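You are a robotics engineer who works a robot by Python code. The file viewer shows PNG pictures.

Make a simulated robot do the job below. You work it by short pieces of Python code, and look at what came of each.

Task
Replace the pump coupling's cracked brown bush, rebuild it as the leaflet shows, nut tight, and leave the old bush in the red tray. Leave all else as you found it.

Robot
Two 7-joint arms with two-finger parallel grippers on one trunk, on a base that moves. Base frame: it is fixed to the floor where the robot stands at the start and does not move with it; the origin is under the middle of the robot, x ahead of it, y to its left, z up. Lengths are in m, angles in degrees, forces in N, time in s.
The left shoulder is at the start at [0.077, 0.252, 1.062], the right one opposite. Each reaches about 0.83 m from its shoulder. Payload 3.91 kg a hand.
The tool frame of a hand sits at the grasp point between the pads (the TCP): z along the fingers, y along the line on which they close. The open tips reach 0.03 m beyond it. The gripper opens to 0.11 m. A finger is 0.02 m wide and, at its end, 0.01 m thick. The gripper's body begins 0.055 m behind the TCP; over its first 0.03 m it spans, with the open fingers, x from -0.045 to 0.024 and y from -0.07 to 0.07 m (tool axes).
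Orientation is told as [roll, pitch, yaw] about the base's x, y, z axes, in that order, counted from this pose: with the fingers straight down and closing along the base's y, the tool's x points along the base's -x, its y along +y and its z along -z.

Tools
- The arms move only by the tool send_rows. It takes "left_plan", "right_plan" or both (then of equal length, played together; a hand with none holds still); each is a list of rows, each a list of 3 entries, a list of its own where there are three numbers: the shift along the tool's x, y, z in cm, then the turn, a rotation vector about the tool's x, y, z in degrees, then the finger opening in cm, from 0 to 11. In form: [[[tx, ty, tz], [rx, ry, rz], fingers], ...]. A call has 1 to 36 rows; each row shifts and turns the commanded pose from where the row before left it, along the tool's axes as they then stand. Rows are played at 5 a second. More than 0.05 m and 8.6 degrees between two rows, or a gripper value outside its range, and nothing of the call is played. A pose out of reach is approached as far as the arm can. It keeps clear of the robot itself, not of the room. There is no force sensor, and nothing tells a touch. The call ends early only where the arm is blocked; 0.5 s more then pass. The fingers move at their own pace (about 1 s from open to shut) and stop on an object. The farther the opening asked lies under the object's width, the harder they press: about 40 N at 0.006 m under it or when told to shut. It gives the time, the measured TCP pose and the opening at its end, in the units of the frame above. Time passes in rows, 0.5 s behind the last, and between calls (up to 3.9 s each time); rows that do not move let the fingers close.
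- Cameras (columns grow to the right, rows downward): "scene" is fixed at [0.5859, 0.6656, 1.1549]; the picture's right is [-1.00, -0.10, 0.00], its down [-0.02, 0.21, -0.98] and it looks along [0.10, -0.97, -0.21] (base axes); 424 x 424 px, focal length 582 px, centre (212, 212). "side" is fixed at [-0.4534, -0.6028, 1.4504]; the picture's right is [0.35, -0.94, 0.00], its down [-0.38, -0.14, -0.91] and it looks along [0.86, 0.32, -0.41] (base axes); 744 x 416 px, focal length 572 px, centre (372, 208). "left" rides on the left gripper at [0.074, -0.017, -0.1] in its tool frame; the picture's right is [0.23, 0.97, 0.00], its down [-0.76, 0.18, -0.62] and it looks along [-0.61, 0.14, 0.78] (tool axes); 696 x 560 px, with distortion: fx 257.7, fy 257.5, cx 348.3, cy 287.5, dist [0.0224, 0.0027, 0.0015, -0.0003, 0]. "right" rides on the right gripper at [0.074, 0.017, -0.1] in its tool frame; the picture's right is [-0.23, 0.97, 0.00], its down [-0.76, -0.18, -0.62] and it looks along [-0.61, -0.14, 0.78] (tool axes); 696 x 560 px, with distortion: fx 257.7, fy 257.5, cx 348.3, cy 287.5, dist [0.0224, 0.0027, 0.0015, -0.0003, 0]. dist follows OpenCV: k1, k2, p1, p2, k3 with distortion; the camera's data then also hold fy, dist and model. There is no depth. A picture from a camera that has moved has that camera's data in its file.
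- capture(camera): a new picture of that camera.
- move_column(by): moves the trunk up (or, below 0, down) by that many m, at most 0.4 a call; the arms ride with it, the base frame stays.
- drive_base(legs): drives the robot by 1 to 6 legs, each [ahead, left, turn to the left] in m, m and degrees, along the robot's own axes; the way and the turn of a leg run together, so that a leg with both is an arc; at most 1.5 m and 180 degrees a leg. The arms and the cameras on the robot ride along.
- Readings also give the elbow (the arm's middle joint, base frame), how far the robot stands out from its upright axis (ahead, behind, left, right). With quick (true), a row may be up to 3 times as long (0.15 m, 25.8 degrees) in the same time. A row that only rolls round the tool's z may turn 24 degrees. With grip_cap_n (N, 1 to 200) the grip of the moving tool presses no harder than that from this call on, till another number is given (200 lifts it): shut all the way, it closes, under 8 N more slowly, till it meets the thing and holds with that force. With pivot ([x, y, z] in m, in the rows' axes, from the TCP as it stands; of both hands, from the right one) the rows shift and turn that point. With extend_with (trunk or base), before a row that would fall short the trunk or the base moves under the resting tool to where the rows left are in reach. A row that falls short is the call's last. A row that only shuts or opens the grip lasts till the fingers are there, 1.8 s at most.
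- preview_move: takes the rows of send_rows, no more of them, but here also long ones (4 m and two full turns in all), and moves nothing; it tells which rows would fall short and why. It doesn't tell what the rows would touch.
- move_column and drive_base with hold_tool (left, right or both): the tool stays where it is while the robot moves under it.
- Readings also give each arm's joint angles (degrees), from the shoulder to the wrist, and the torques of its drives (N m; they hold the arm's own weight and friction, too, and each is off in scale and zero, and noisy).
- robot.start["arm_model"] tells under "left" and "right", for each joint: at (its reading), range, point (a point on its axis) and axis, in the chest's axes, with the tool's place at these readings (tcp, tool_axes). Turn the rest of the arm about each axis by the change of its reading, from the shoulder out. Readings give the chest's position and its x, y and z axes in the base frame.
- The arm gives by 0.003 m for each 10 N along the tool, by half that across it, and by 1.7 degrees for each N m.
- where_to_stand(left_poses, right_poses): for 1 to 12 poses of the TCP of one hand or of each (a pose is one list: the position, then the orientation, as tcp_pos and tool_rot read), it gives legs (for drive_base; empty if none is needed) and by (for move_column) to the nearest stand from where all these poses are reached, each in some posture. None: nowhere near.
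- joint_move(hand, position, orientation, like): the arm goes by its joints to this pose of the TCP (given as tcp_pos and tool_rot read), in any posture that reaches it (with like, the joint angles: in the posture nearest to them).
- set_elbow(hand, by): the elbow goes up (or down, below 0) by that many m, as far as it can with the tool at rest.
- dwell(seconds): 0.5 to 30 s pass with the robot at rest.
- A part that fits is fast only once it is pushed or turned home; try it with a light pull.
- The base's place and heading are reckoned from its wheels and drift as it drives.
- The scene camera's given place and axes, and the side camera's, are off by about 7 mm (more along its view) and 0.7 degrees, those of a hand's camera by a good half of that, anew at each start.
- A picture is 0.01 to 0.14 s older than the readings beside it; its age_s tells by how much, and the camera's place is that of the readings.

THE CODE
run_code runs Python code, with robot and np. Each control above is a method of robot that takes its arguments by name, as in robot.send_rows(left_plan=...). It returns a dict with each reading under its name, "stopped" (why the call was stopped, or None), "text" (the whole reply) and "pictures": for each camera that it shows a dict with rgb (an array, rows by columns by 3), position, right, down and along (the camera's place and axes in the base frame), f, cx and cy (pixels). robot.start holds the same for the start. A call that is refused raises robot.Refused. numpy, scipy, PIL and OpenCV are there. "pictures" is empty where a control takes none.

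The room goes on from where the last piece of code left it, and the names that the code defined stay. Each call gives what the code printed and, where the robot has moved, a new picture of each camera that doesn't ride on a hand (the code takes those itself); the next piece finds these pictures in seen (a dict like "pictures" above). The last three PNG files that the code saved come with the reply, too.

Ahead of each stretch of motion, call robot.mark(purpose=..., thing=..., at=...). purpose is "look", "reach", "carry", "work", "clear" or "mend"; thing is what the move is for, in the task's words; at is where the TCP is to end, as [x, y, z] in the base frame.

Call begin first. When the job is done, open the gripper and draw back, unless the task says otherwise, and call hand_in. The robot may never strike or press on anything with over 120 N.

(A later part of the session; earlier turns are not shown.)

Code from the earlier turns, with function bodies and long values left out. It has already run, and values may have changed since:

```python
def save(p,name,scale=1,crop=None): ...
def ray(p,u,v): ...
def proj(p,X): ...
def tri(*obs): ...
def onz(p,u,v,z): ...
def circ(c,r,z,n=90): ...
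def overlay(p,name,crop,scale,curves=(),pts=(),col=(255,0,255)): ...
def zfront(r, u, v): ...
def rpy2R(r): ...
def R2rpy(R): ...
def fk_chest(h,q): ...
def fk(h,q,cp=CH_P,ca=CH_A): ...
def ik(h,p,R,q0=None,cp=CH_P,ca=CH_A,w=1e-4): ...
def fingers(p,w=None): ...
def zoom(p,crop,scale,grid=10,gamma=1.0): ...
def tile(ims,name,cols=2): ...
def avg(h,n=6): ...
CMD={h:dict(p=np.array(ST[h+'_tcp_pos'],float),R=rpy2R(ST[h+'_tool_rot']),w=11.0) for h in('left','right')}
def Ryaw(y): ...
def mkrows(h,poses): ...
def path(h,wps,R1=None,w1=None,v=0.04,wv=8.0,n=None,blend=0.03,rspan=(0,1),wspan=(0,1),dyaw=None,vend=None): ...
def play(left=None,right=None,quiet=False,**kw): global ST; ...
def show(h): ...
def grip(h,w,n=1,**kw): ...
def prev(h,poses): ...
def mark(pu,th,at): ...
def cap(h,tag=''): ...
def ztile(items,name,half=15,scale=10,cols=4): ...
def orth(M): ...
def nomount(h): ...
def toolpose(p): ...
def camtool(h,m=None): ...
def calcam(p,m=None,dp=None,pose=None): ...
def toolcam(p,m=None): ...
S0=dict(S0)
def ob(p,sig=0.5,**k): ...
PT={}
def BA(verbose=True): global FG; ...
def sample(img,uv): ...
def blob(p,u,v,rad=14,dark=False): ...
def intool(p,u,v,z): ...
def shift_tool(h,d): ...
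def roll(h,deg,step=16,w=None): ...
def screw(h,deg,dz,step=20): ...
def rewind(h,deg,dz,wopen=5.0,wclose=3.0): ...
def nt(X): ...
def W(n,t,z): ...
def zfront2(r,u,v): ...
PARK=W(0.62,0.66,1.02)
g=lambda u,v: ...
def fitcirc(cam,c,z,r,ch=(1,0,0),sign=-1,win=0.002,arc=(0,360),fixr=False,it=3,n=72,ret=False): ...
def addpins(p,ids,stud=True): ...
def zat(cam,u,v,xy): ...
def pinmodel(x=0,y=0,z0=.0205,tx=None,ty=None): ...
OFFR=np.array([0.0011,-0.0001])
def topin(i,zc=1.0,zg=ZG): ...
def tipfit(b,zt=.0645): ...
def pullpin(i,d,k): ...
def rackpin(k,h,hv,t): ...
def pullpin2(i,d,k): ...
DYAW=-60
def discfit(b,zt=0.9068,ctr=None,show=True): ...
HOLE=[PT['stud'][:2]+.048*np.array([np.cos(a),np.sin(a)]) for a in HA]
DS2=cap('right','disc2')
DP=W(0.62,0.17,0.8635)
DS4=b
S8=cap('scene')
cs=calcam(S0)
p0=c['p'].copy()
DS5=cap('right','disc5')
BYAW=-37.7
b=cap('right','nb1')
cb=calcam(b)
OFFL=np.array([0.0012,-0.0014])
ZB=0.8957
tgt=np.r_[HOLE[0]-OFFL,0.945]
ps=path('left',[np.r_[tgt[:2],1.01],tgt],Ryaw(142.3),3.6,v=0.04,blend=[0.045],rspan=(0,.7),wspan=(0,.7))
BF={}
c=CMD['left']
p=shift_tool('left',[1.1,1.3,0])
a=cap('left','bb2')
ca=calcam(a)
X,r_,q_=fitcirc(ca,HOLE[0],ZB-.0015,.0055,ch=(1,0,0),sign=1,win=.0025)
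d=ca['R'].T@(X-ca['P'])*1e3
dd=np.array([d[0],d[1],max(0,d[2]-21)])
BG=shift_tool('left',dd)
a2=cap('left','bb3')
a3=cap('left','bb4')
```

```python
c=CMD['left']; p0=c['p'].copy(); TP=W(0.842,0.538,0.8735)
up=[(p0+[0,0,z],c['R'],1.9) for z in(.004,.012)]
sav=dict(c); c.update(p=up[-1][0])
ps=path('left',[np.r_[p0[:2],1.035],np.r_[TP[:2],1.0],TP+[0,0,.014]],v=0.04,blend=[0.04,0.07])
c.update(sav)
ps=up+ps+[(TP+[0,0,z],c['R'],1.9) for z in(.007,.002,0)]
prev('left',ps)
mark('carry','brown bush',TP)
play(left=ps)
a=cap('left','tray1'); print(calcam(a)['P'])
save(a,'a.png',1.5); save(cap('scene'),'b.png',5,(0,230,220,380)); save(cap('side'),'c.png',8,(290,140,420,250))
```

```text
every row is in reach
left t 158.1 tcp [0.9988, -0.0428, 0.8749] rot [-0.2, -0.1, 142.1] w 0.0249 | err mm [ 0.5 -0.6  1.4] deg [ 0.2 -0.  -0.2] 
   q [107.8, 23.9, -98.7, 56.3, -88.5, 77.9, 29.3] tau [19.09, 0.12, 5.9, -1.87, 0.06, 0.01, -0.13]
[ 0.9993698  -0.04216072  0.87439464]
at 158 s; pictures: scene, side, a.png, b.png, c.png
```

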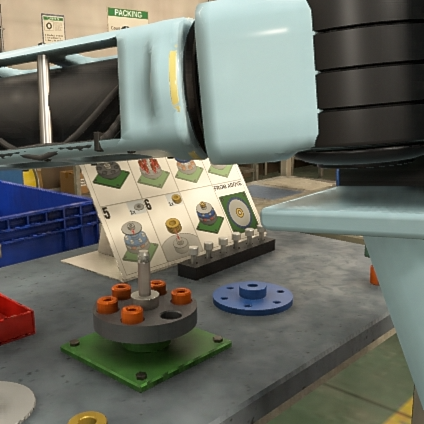

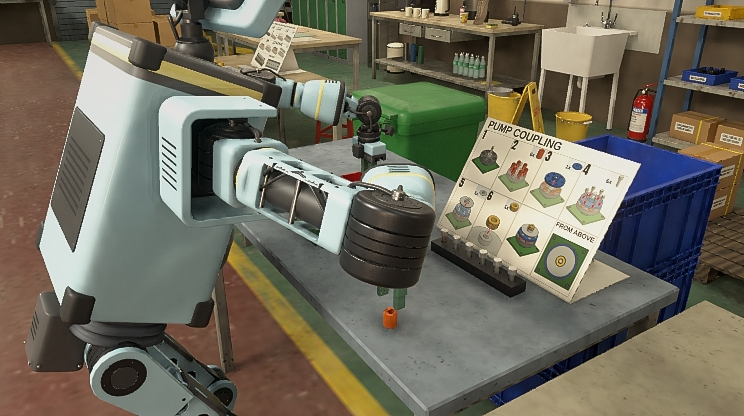

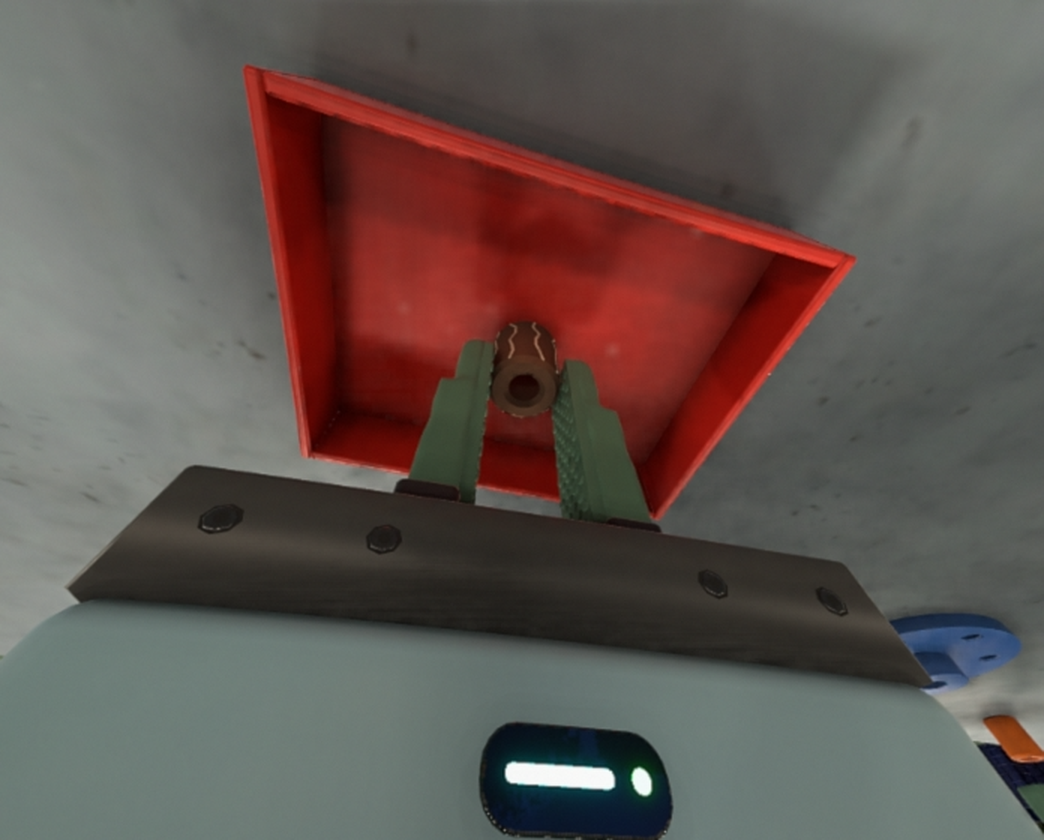

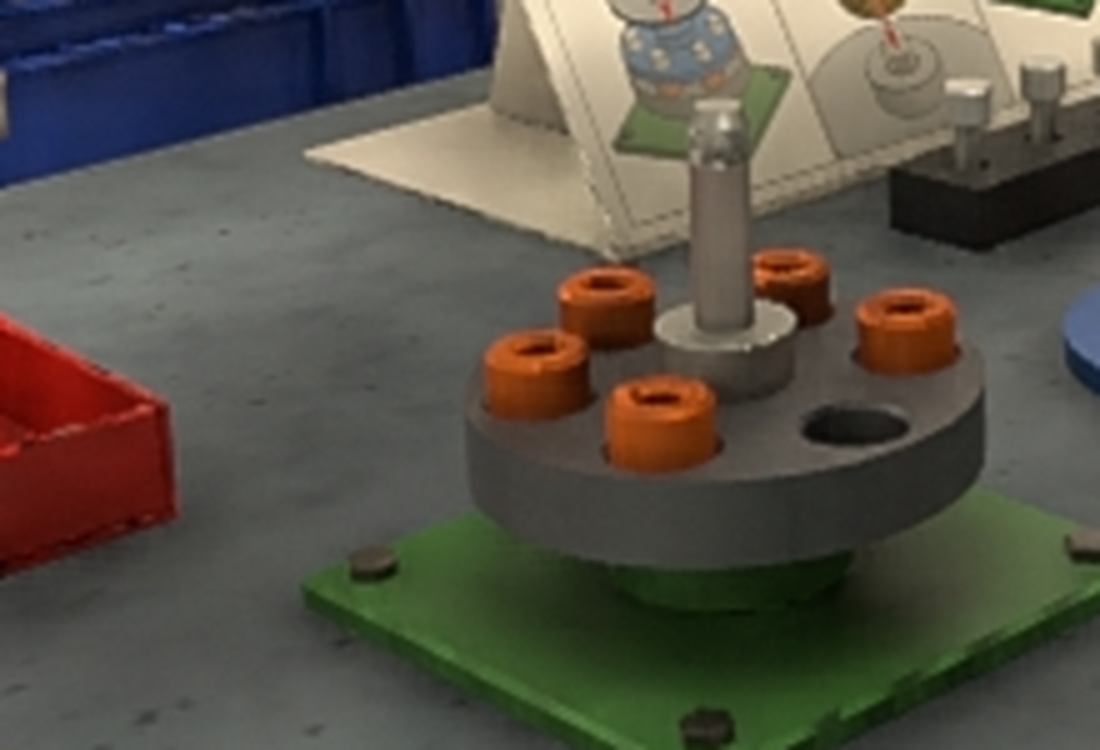

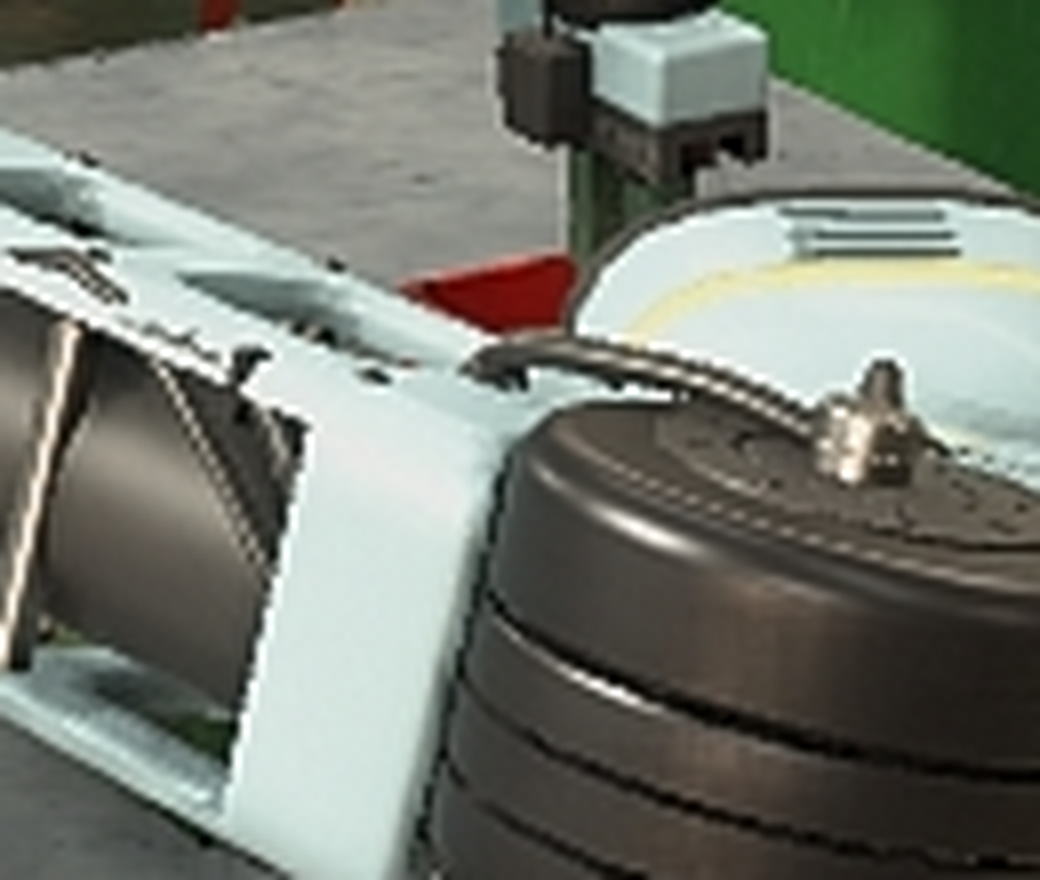

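```python
c=CMD['left']; p0=c['p']-[0,0,.0015]
mark('clear','brown bush',PARK)
play(left=[(p0,c['R'],1.9),(p0,c['R'],4.6)])
a0=cap('left','tray2')
play(left=path('left',[p0+[0,0,.085],PARK],Ryaw(150),5.8,v=0.04,blend=0.05,rspan=(.25,1),wspan=(.25,1)))
a=cap('left','park2'); save(a,'a.png',1.5); save(a0,'b.png',5,(290,190,410,310))
save(cap('side'),'c.png',8,(290,140,420,250))
```

```text
left t 158.7 tcp [1.0004, -0.0445, 0.871] rot [-0.3, -0.1, 142.1] w 0.0458 | err mm [ 2.1 -2.3 -1. ] deg [ 0.3 -0.1 -0.2] 
   q [107.6, 23.6, -98.7, 55.9, -88.6, 77.7, 29.2] tau [19.75, 0.23, 6.34, -2.1, 0.04, 0.03, -0.09]
left t 161.3 tcp [0.8873, 0.1829, 1.021] rot [-0.3, 0.2, 149.9] w 0.0577 | err mm [ 0.9 -2.1  1. ] deg [ 0.2 -0.3 -0.1] 
   q [124.7, 70.4, -94.3, 119.0, -84.3, 93.5, 53.2] tau [11.74, -2.4, 6.67, -2.24, 0.21, 0.27, -0.16]
at 161 s; pictures: scene, side, a.png, b.png, c.png
```

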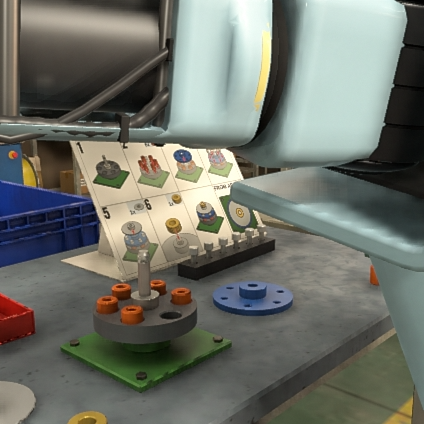

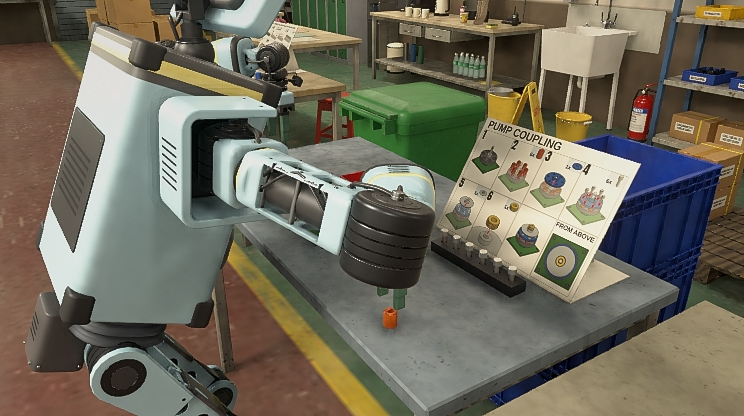

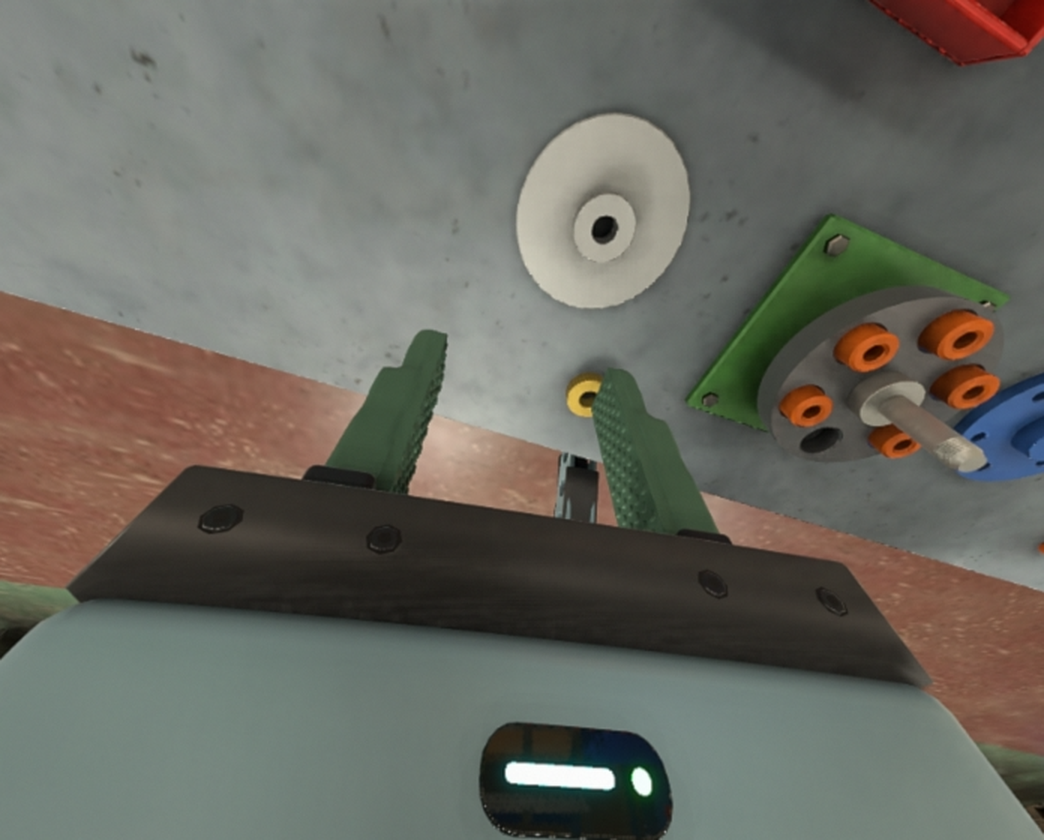

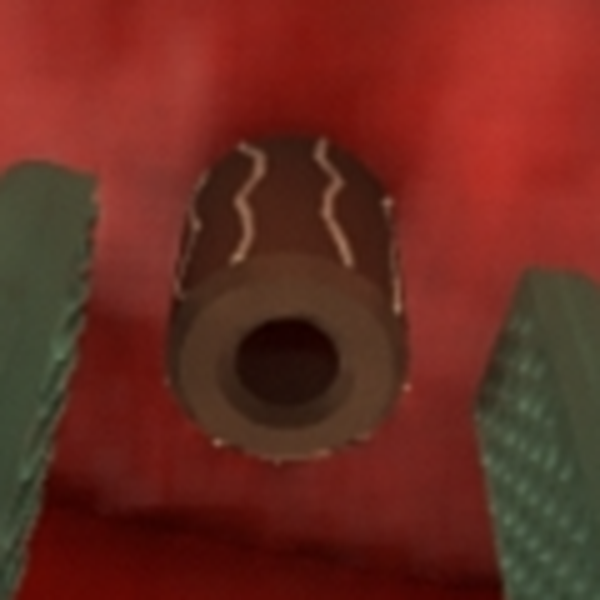

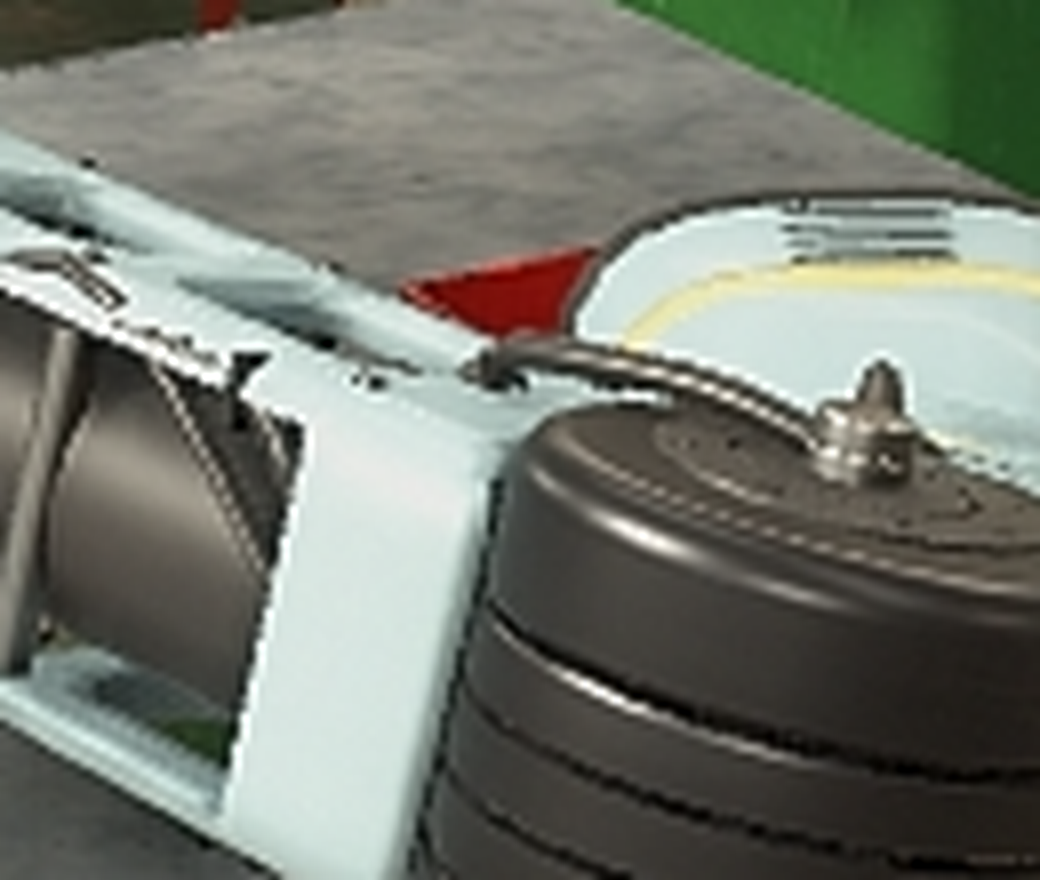

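```python
c=CMD['right']; p=shift_tool('right',[0.8,0.2,0]); NG=np.r_[p[:2],0.872]
mark('reach','new bush',NG)
play(right=[(np.r_[p[:2],z],c['R'],w) for z,w in((.899,4.3),(.888,4.0),(.877,3.8),(.872,3.8))])
b=cap('right','nb2'); NB2=b; cb=calcam(b)
X,r_,q_=fitcirc(cb,PT['bush'],PT['bush'][2]-.0015,.0055,ch=(1,0,0),sign=1,win=.003); d=cb['R'].T@(X-cb['P'])*1e3; print(d.round(2),r_,q_,cb['P'])
assert np.abs(d[:2]).max()<3
dd=np.array([d[0],d[1],d[2]-21.8]); dd[np.abs(dd)<.6]=0
NG=shift_tool('right',dd)
play(right=([(NG,c['R'],3.2)] if dd.any() else [])+[(NG,c['R'],1.9)])
b=cap('right','nb3'); NB3=b; cb=calcam(b); print(cb['P'])
print(fitcirc(toolcam(b),[0,0],.0218,.0055,ch=(1,0,0),sign=1,win=.003))
tile([zoom(x,(290,190,410,310),5) for x in (NB2,NB3)],'a.png')
```

```text
right t 162.7 tcp [0.3919, -0.3135, 0.8702] rot [-0.1, 0.1, -38.2] w 0.0377 | err mm [ 0.7 -0.1 -1.8] deg [-0.   0.1 -0.5] 
   q [101.9, 84.5, -102.4, 140.3, -109.7, 75.9, -118.2] tau [6.66, 1.64, 5.49, 2.14, 0.01, -0.03, 0.07]
[-0.55 -0.85 21.01] 0.005637072380837125 0.8472222222222222 [ 0.39241755 -0.3132033   0.86924359]
right t 163.6 tcp [0.3907, -0.3139, 0.871] rot [-0.1, 0.1, -38.2] w 0.024 | err mm [-0.   0.2 -1.8] deg [-0.   0.1 -0.5] 
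   q [102.0, 84.8, -102.3, 140.5, -109.6, 76.0, -118.3] tau [6.73, 0.93, 5.46, 1.64, 0.0, -0.11, 0.01]
[ 0.39088638 -0.31418265  0.87064346]
(array([-0.00093219, -0.0004052 ,  0.0218    ]), np.float64(0.006077585634607219), np.float64(0.5833333333333334))
at 164 s; pictures: scene, side, a.png
```

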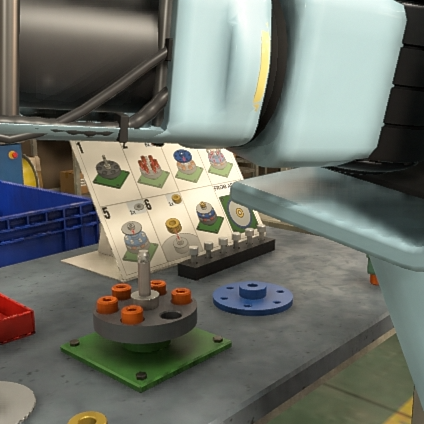

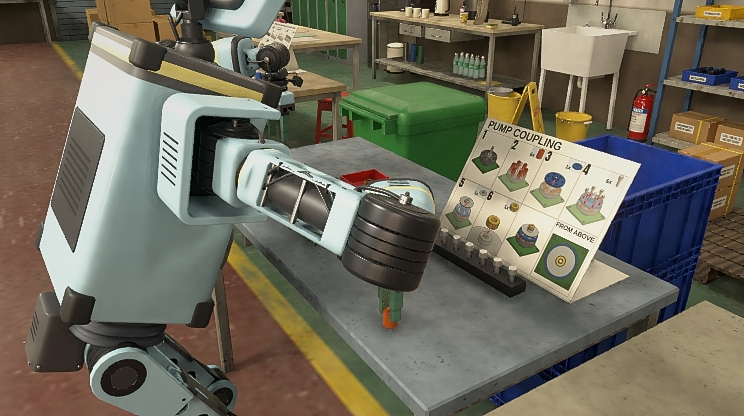

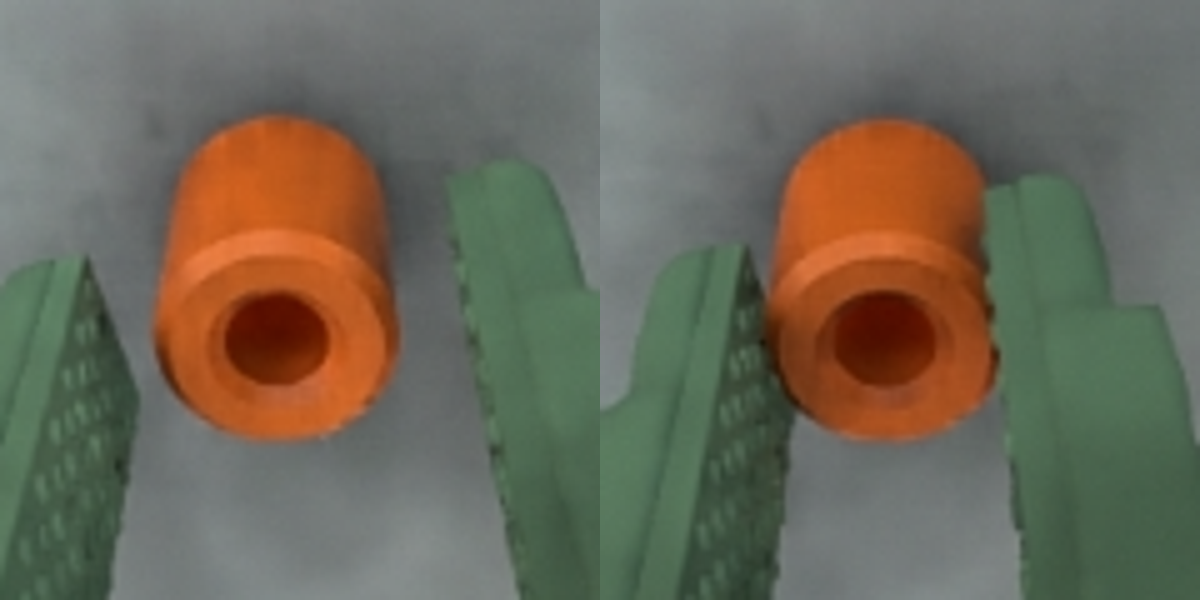

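```python
c=CMD['right']; p0=c['p'].copy()
inh=c['R']@np.array([-0.0008,0,0])
hov=np.r_[HOLE[0]-OFFR-inh[:2],0.950]
mid=np.r_[p0[:2]+0.35*(hov[:2]-p0[:2]),0.975]
ps=path('right',[p0+[0,0,.03],mid,np.r_[hov[:2],0.995],hov],v=0.04,blend=[0.022,0.06,0.035])
prev('right',ps)
mark('carry','new bush',hov)
play(right=ps)
b=cap('right','nb4'); NB4=b; cb=calcam(b); print(cb['P'])
ZH=0.882
print('pocket by pose',cb['R'].T@(np.r_[HOLE[0],ZH]-cb['P'])*1e3)
X,r_,q_=fitcirc(cb,HOLE[0],ZH,.0145,ch=(1,1,1),sign=0,win=.003,arc=(142-75,142+75),fixr=True); print(X,r_,q_,cb['R'].T@(X-cb['P'])*1e3)
for i in(1,5,2,4):
    X2,r_,q_=fitcirc(cb,HOLE[i],ZB-.0015,.0055,ch=(1,0,0),sign=1,win=.0025); print(i,((X2[:2]-HOLE[i])*1e3).round(2),round(r_*1e3,2),round(q_,2))
Rr,Pp=cb['R'],cb['P']
overlay(cb,'a.png',(240,160,460,310),5,[circ(HOLE[0],.0145,ZH)]+[circ(HOLE[i],.0055,ZB-.0015) for i in(1,5)]+[Pp+circ([-.0008,0],.013,z)@Rr.T for z in(.0225,.048)])
save(cap('scene'),'b.png',8,(100,240,220,350))
```

```text
right hand would fall short: row 4 (row 4: joint 4 at its end (1 is at the shoulder); short by 0.02 m and 0.0 degrees; another posture of the arm reaches the last pose; with extend_with the robot looks for a place from which the rows are in reach)
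right t 167.0 tcp [0.7039, 0.0022, 0.9486] rot [-0.1, 0.1, -38.2] w 0.024 | err mm [ 2.4  2.2 -1.4] deg [-0.   0.1 -0.5] 
   q [115.0, -1.4, -95.3, 97.6, -89.5, 84.6, -77.6] tau [16.11, 0.01, 7.69, -0.14, -0.03, -0.12, 0.03]
[0.70433629 0.00247666 0.94828793]
pocket by pose [-1.17313872 -2.93407713 66.29131908]
[ 7.04437822e-01 -7.55485403e-04  8.82000000e-01] 0.0145 0.6111111111111112 [-2.21433188 -2.35462587 66.28800178]
1 [ 0.6  -0.04] 5.48 1.0
5 [-0.4   0.48] 4.7 0.46
2 [ 0.69 -0.27] 5.65 0.54
4 [ 2.46 -1.69] 6.59 0.39
at 167 s; pictures: scene, side, a.png, b.png
```

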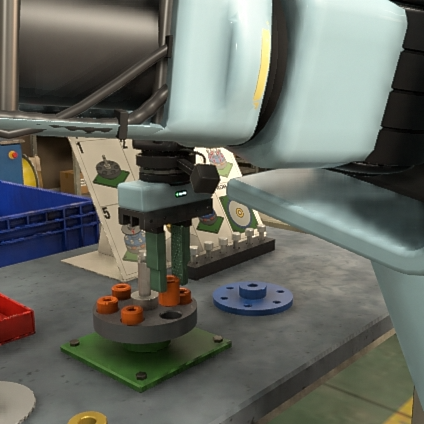

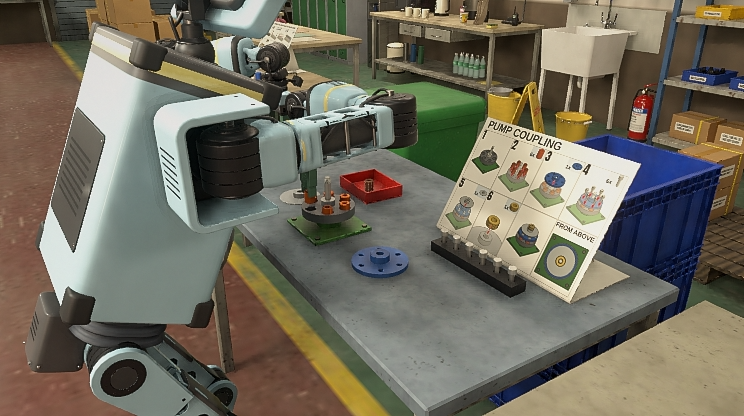

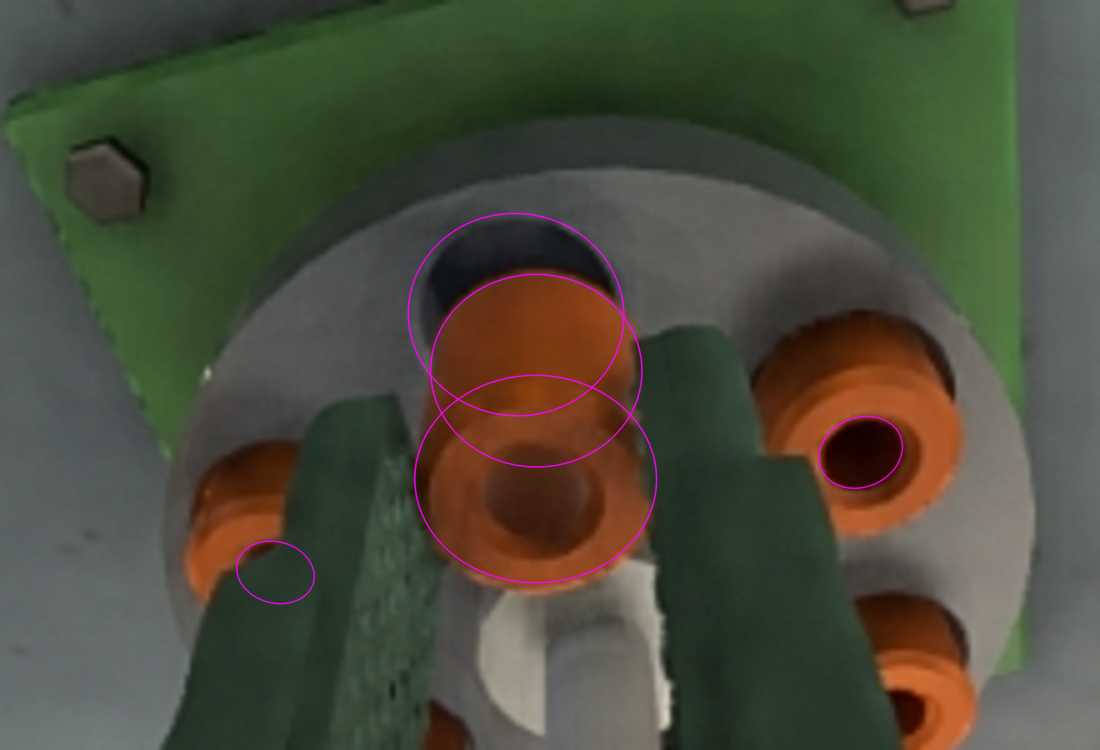

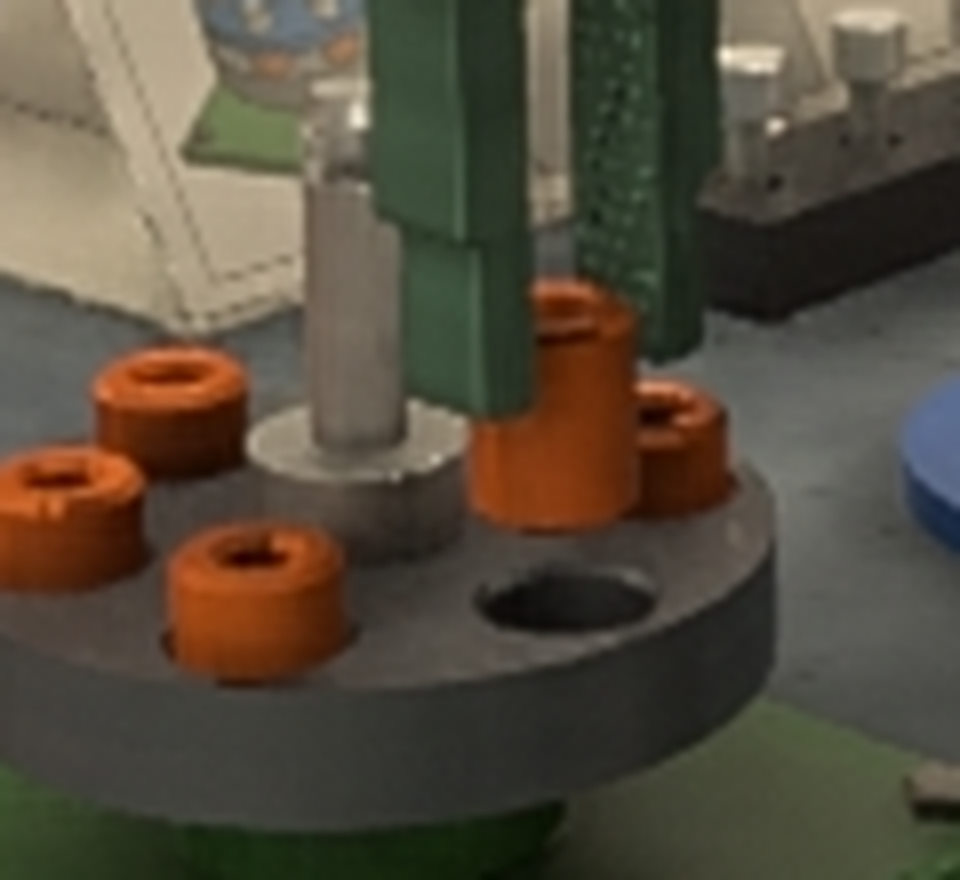

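```python
c=CMD['right']; p=shift_tool('right',[-1.1,-2.3,0])
mark('carry','new bush',np.r_[p[:2],0.916])
play(right=[(np.r_[p[:2],z],c['R'],1.9) for z in(.945,.939,.937)])
b=cap('right','nb5'); cb=calcam(b); print(cb['P'])
print('pocket by pose',cb['R'].T@(np.r_[HOLE[0],ZH]-cb['P'])*1e3)
X2,r_,q_=fitcirc(cb,HOLE[1],ZB-.0015,.0055,ch=(1,0,0),sign=1,win=.0025); o=X2[:2]-HOLE[1]; print((o*1e3).round(2),round(r_*1e3,2),round(q_,2))
print('pocket by neighbour',cb['R'].T@(np.r_[HOLE[0]+o,ZH]-cb['P'])*1e3)
Rr,Pp=cb['R'],cb['P']
overlay(cb,'a.png',(240,160,460,310),5,[circ(HOLE[0]+o,.0145,ZH)])
save(cap('scene'),'b.png',8,(100,240,220,350))
```

```text
right t 167.8 tcp [0.7014, -0.0025, 0.9357] rot [-0.1, 0.1, -38.2] w 0.024 | err mm [ 0.4 -0.  -1.3] deg [-0.   0.1 -0.5] 
   q [113.8, -0.8, -96.5, 97.9, -90.8, 83.6, -77.9] tau [16.14, -1.37, 8.17, -0.16, 0.06, -0.1, -0.05]
[ 0.70225372 -0.00253503  0.93485575]
pocket by pose [ 0.25491231  2.30431741 52.85105762]
[-0.2  -0.37] 5.5 1.0
pocket by neighbour [ 0.1811095   1.89157805 52.85188847]
at 168 s; pictures: scene, side, a.png, b.png
```

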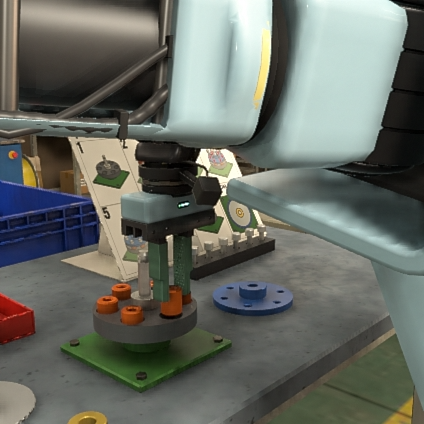

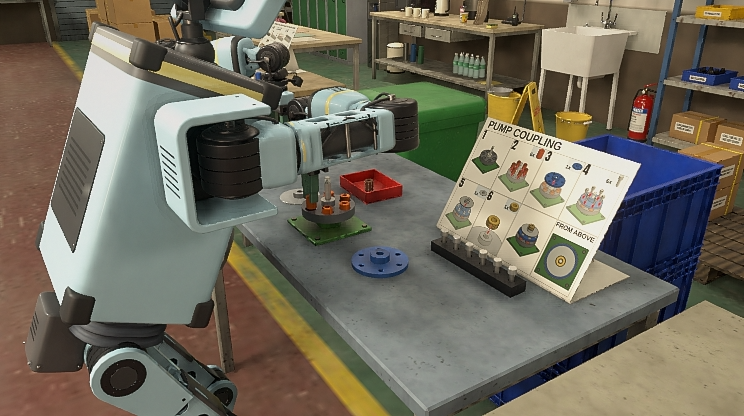

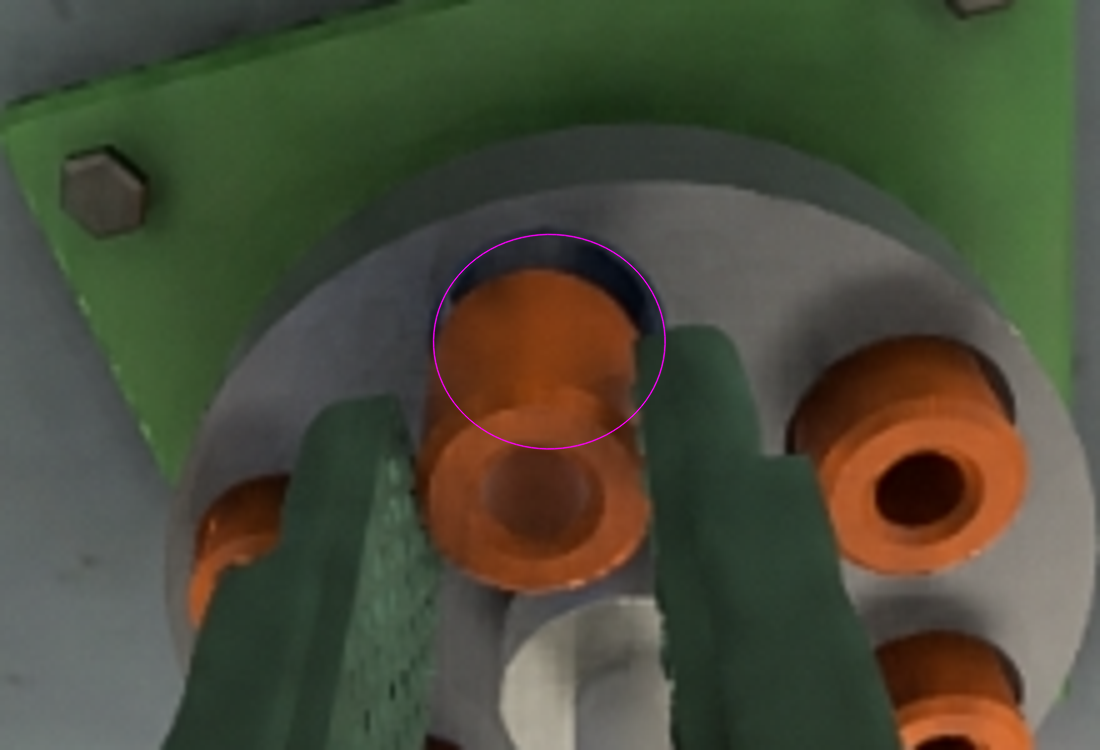

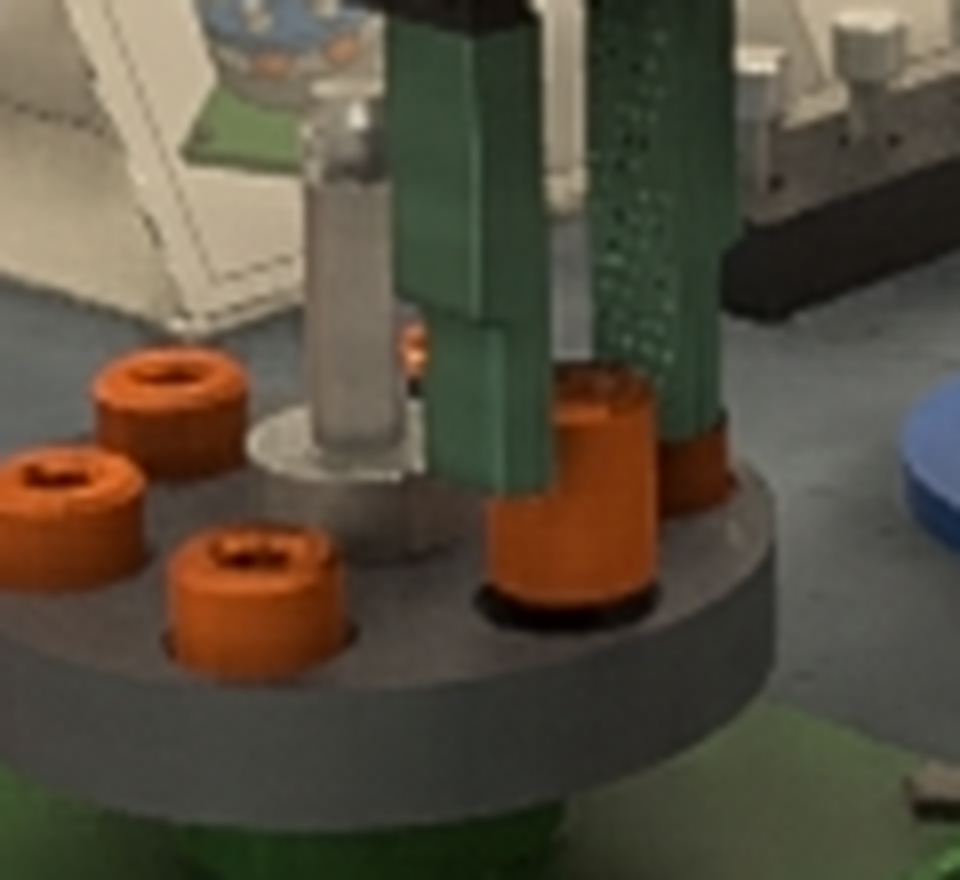

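```python
c=CMD['right']; p=shift_tool('right',[0.6,1.3,0])
mark('work','new bush',np.r_[p[:2],0.914])
play(right=[(np.r_[p[:2],z],c['R'],1.9) for z in(.935,.932,.928,.923,.918,.915,.9135)])
b=cap('right','nb6'); cb=calcam(b); print(cb['P'])
save(b,'a.png',5,(240,160,460,310))
save(cap('scene'),'b.png',8,(100,240,220,350)); a=cap('left','nb6'); save(a,'c.png',6,(496,180,696,330))
```

```text
right t 169.4 tcp [0.7018, -0.0023, 0.9155] rot [0.1, 0.3, -38.0] w 0.024 | err mm [ 0.5 -1.2  2. ] deg [ 0.3  0.2 -0.3] 
   q [111.9, -1.0, -98.3, 97.3, -92.7, 82.0, -78.0] tau [13.92, -0.19, 5.45, -0.27, -0.25, 0.1, 0.09]
[ 0.70231734 -0.00146554  0.91420148]
at 169 s; pictures: scene, side, a.png, b.png, c.png
```

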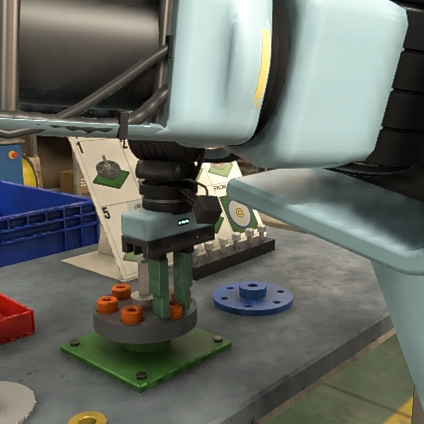

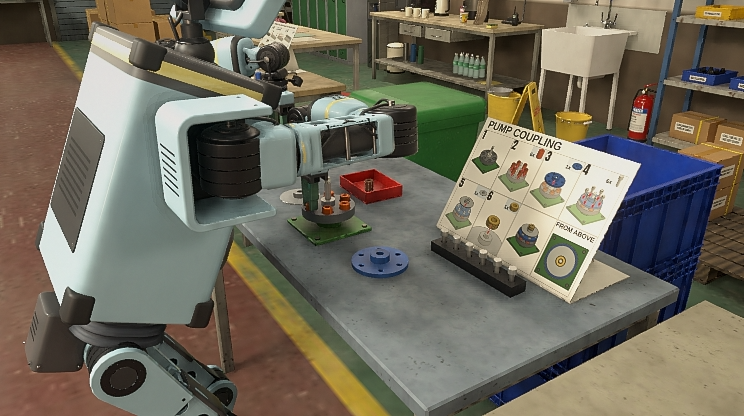

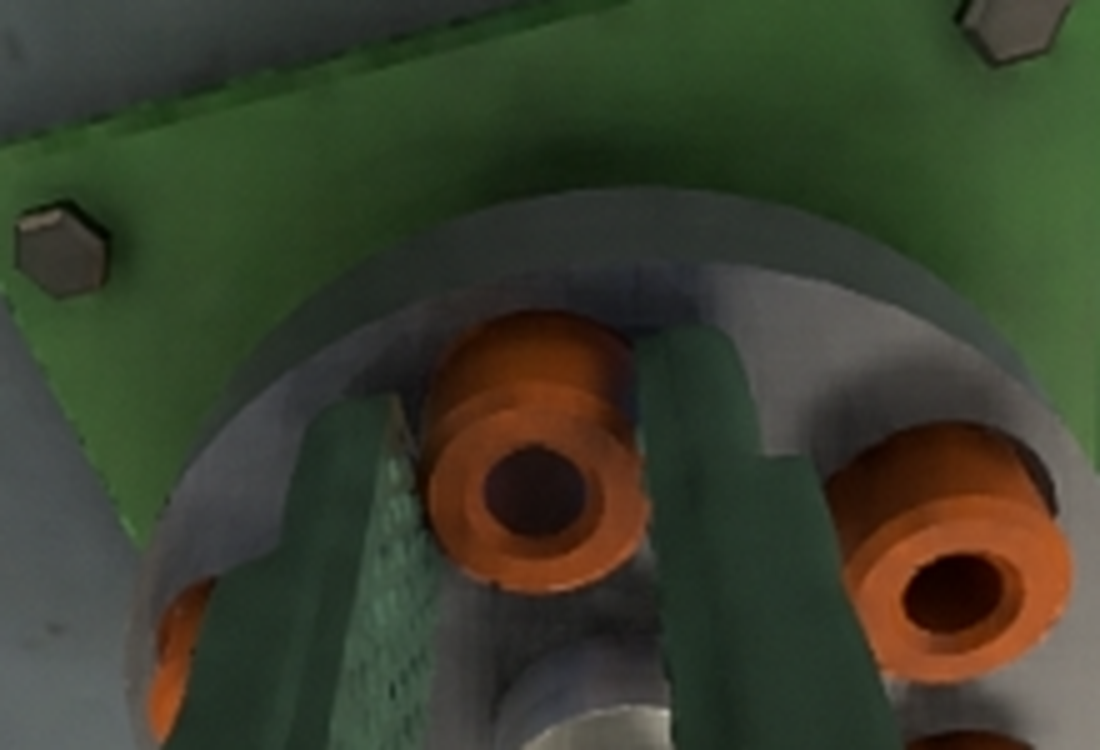

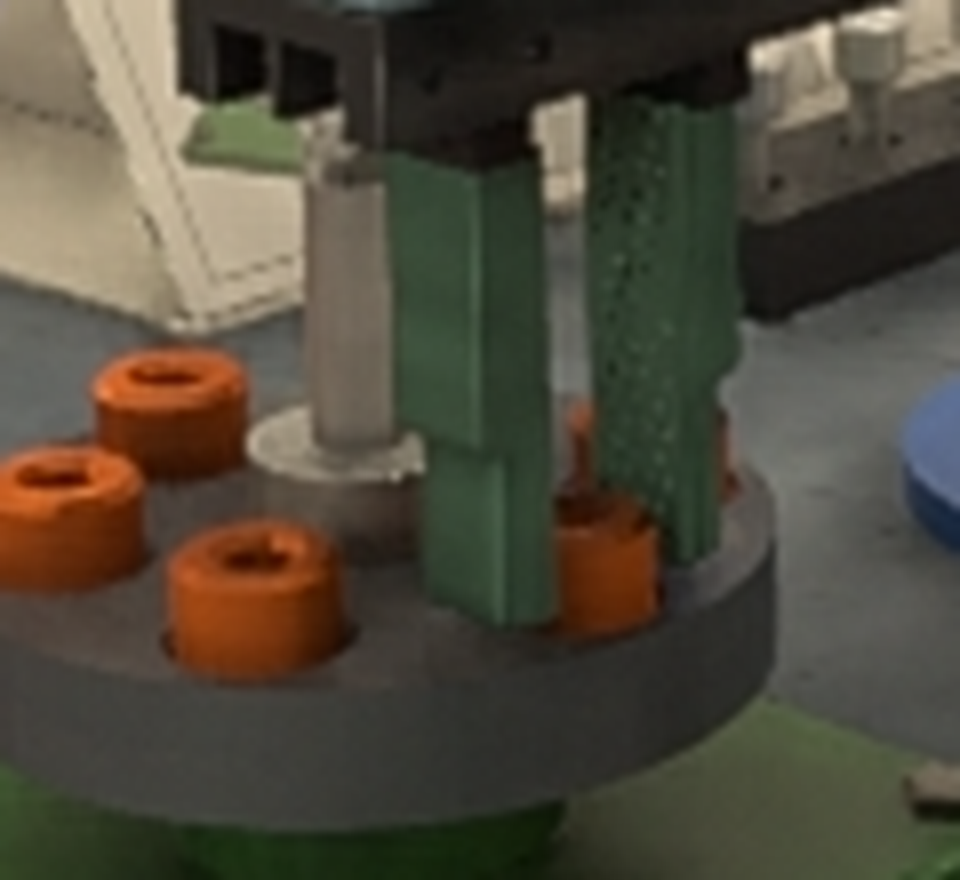

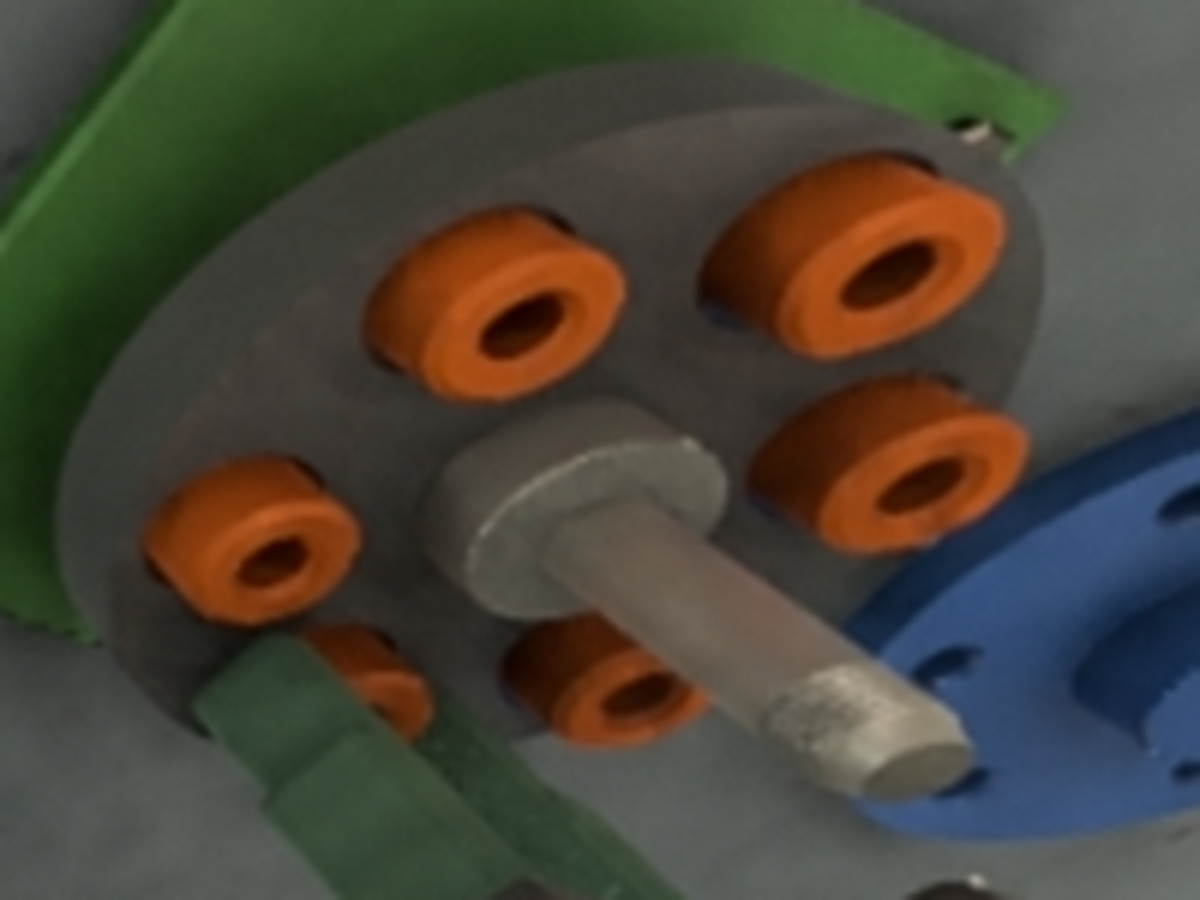

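```python
c=CMD['right']; p0=c['p']+[0,0,.003]
mark('clear','new bush',p0+[0,0,.05])
play(right=[(p0,c['R'],1.9),(p0,c['R'],3.5)],quiet=True)
b0=cap('right','nb7')
tgt=DP+[0,0,.0005]
ps=path('right',[np.r_[p0[:2],0.975],np.r_[tgt[:2],0.96],tgt+[0,0,.003]],Ryaw(DYAW),6.2,v=0.04,blend=[0.03,0.05],rspan=(.2,.8),wspan=(.3,.8))+[(tgt,Ryaw(DYAW),6.2)]
def ok(h,ps):
    t=robot.preview_move(**{h+'_plan':mkrows(h,ps)})['text']; assert t.startswith('every row'),t
ok('right',ps)
mark('reach','blue disc',tgt)
play(right=ps)
b=cap('right','disc6'); DS6=b
S9=cap('scene')
tile([zoom(S8,(90,270,200,335),9),zoom(S9,(90,270,200,335),9)],'a.png',1)
def discpose(b,zt,c0=(0,0),a0=None,ids=(0,1,2,3,4,5)):
    """disc in the tool frame: outer rim and holes"""
    tc=toolcam(b)
    X,r_,q_=fitcirc(tc,c0,zt,.064,ch=(-1,0,1),sign=-1,win=.005,arc=(-100,100),n=90)
    H=[]
    for i in ids:
        a=a0+np.radians(60*i)
        Y,rr,qq=fitcirc(tc,X[:2]+.048*np.array([np.cos(a),np.sin(a)]),zt,.0072,ch=(1,1,1),sign=0,win=.002)
        H.append((i,Y,rr,qq))
    return X,r_,q_,H
tile([zoom(x,(200,60,500,340),2.2) for x in (DS2,DS6)],'b.png')
```

```text
right t 173.1 tcp [0.6054, -0.2166, 0.8615] rot [-0.1, 0.2, -60.3] w 0.0624 | err mm [ 0.  -0.2 -2.5] deg [ 0.1  0.2 -0.3] 
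   q [108.1, 37.6, -103.2, 116.2, -101.9, 77.2, -73.8] tau [15.47, -0.73, 7.3, 0.72, 0.06, -0.02, -0.05]
at 173 s; pictures: scene, side, a.png, b.png
```

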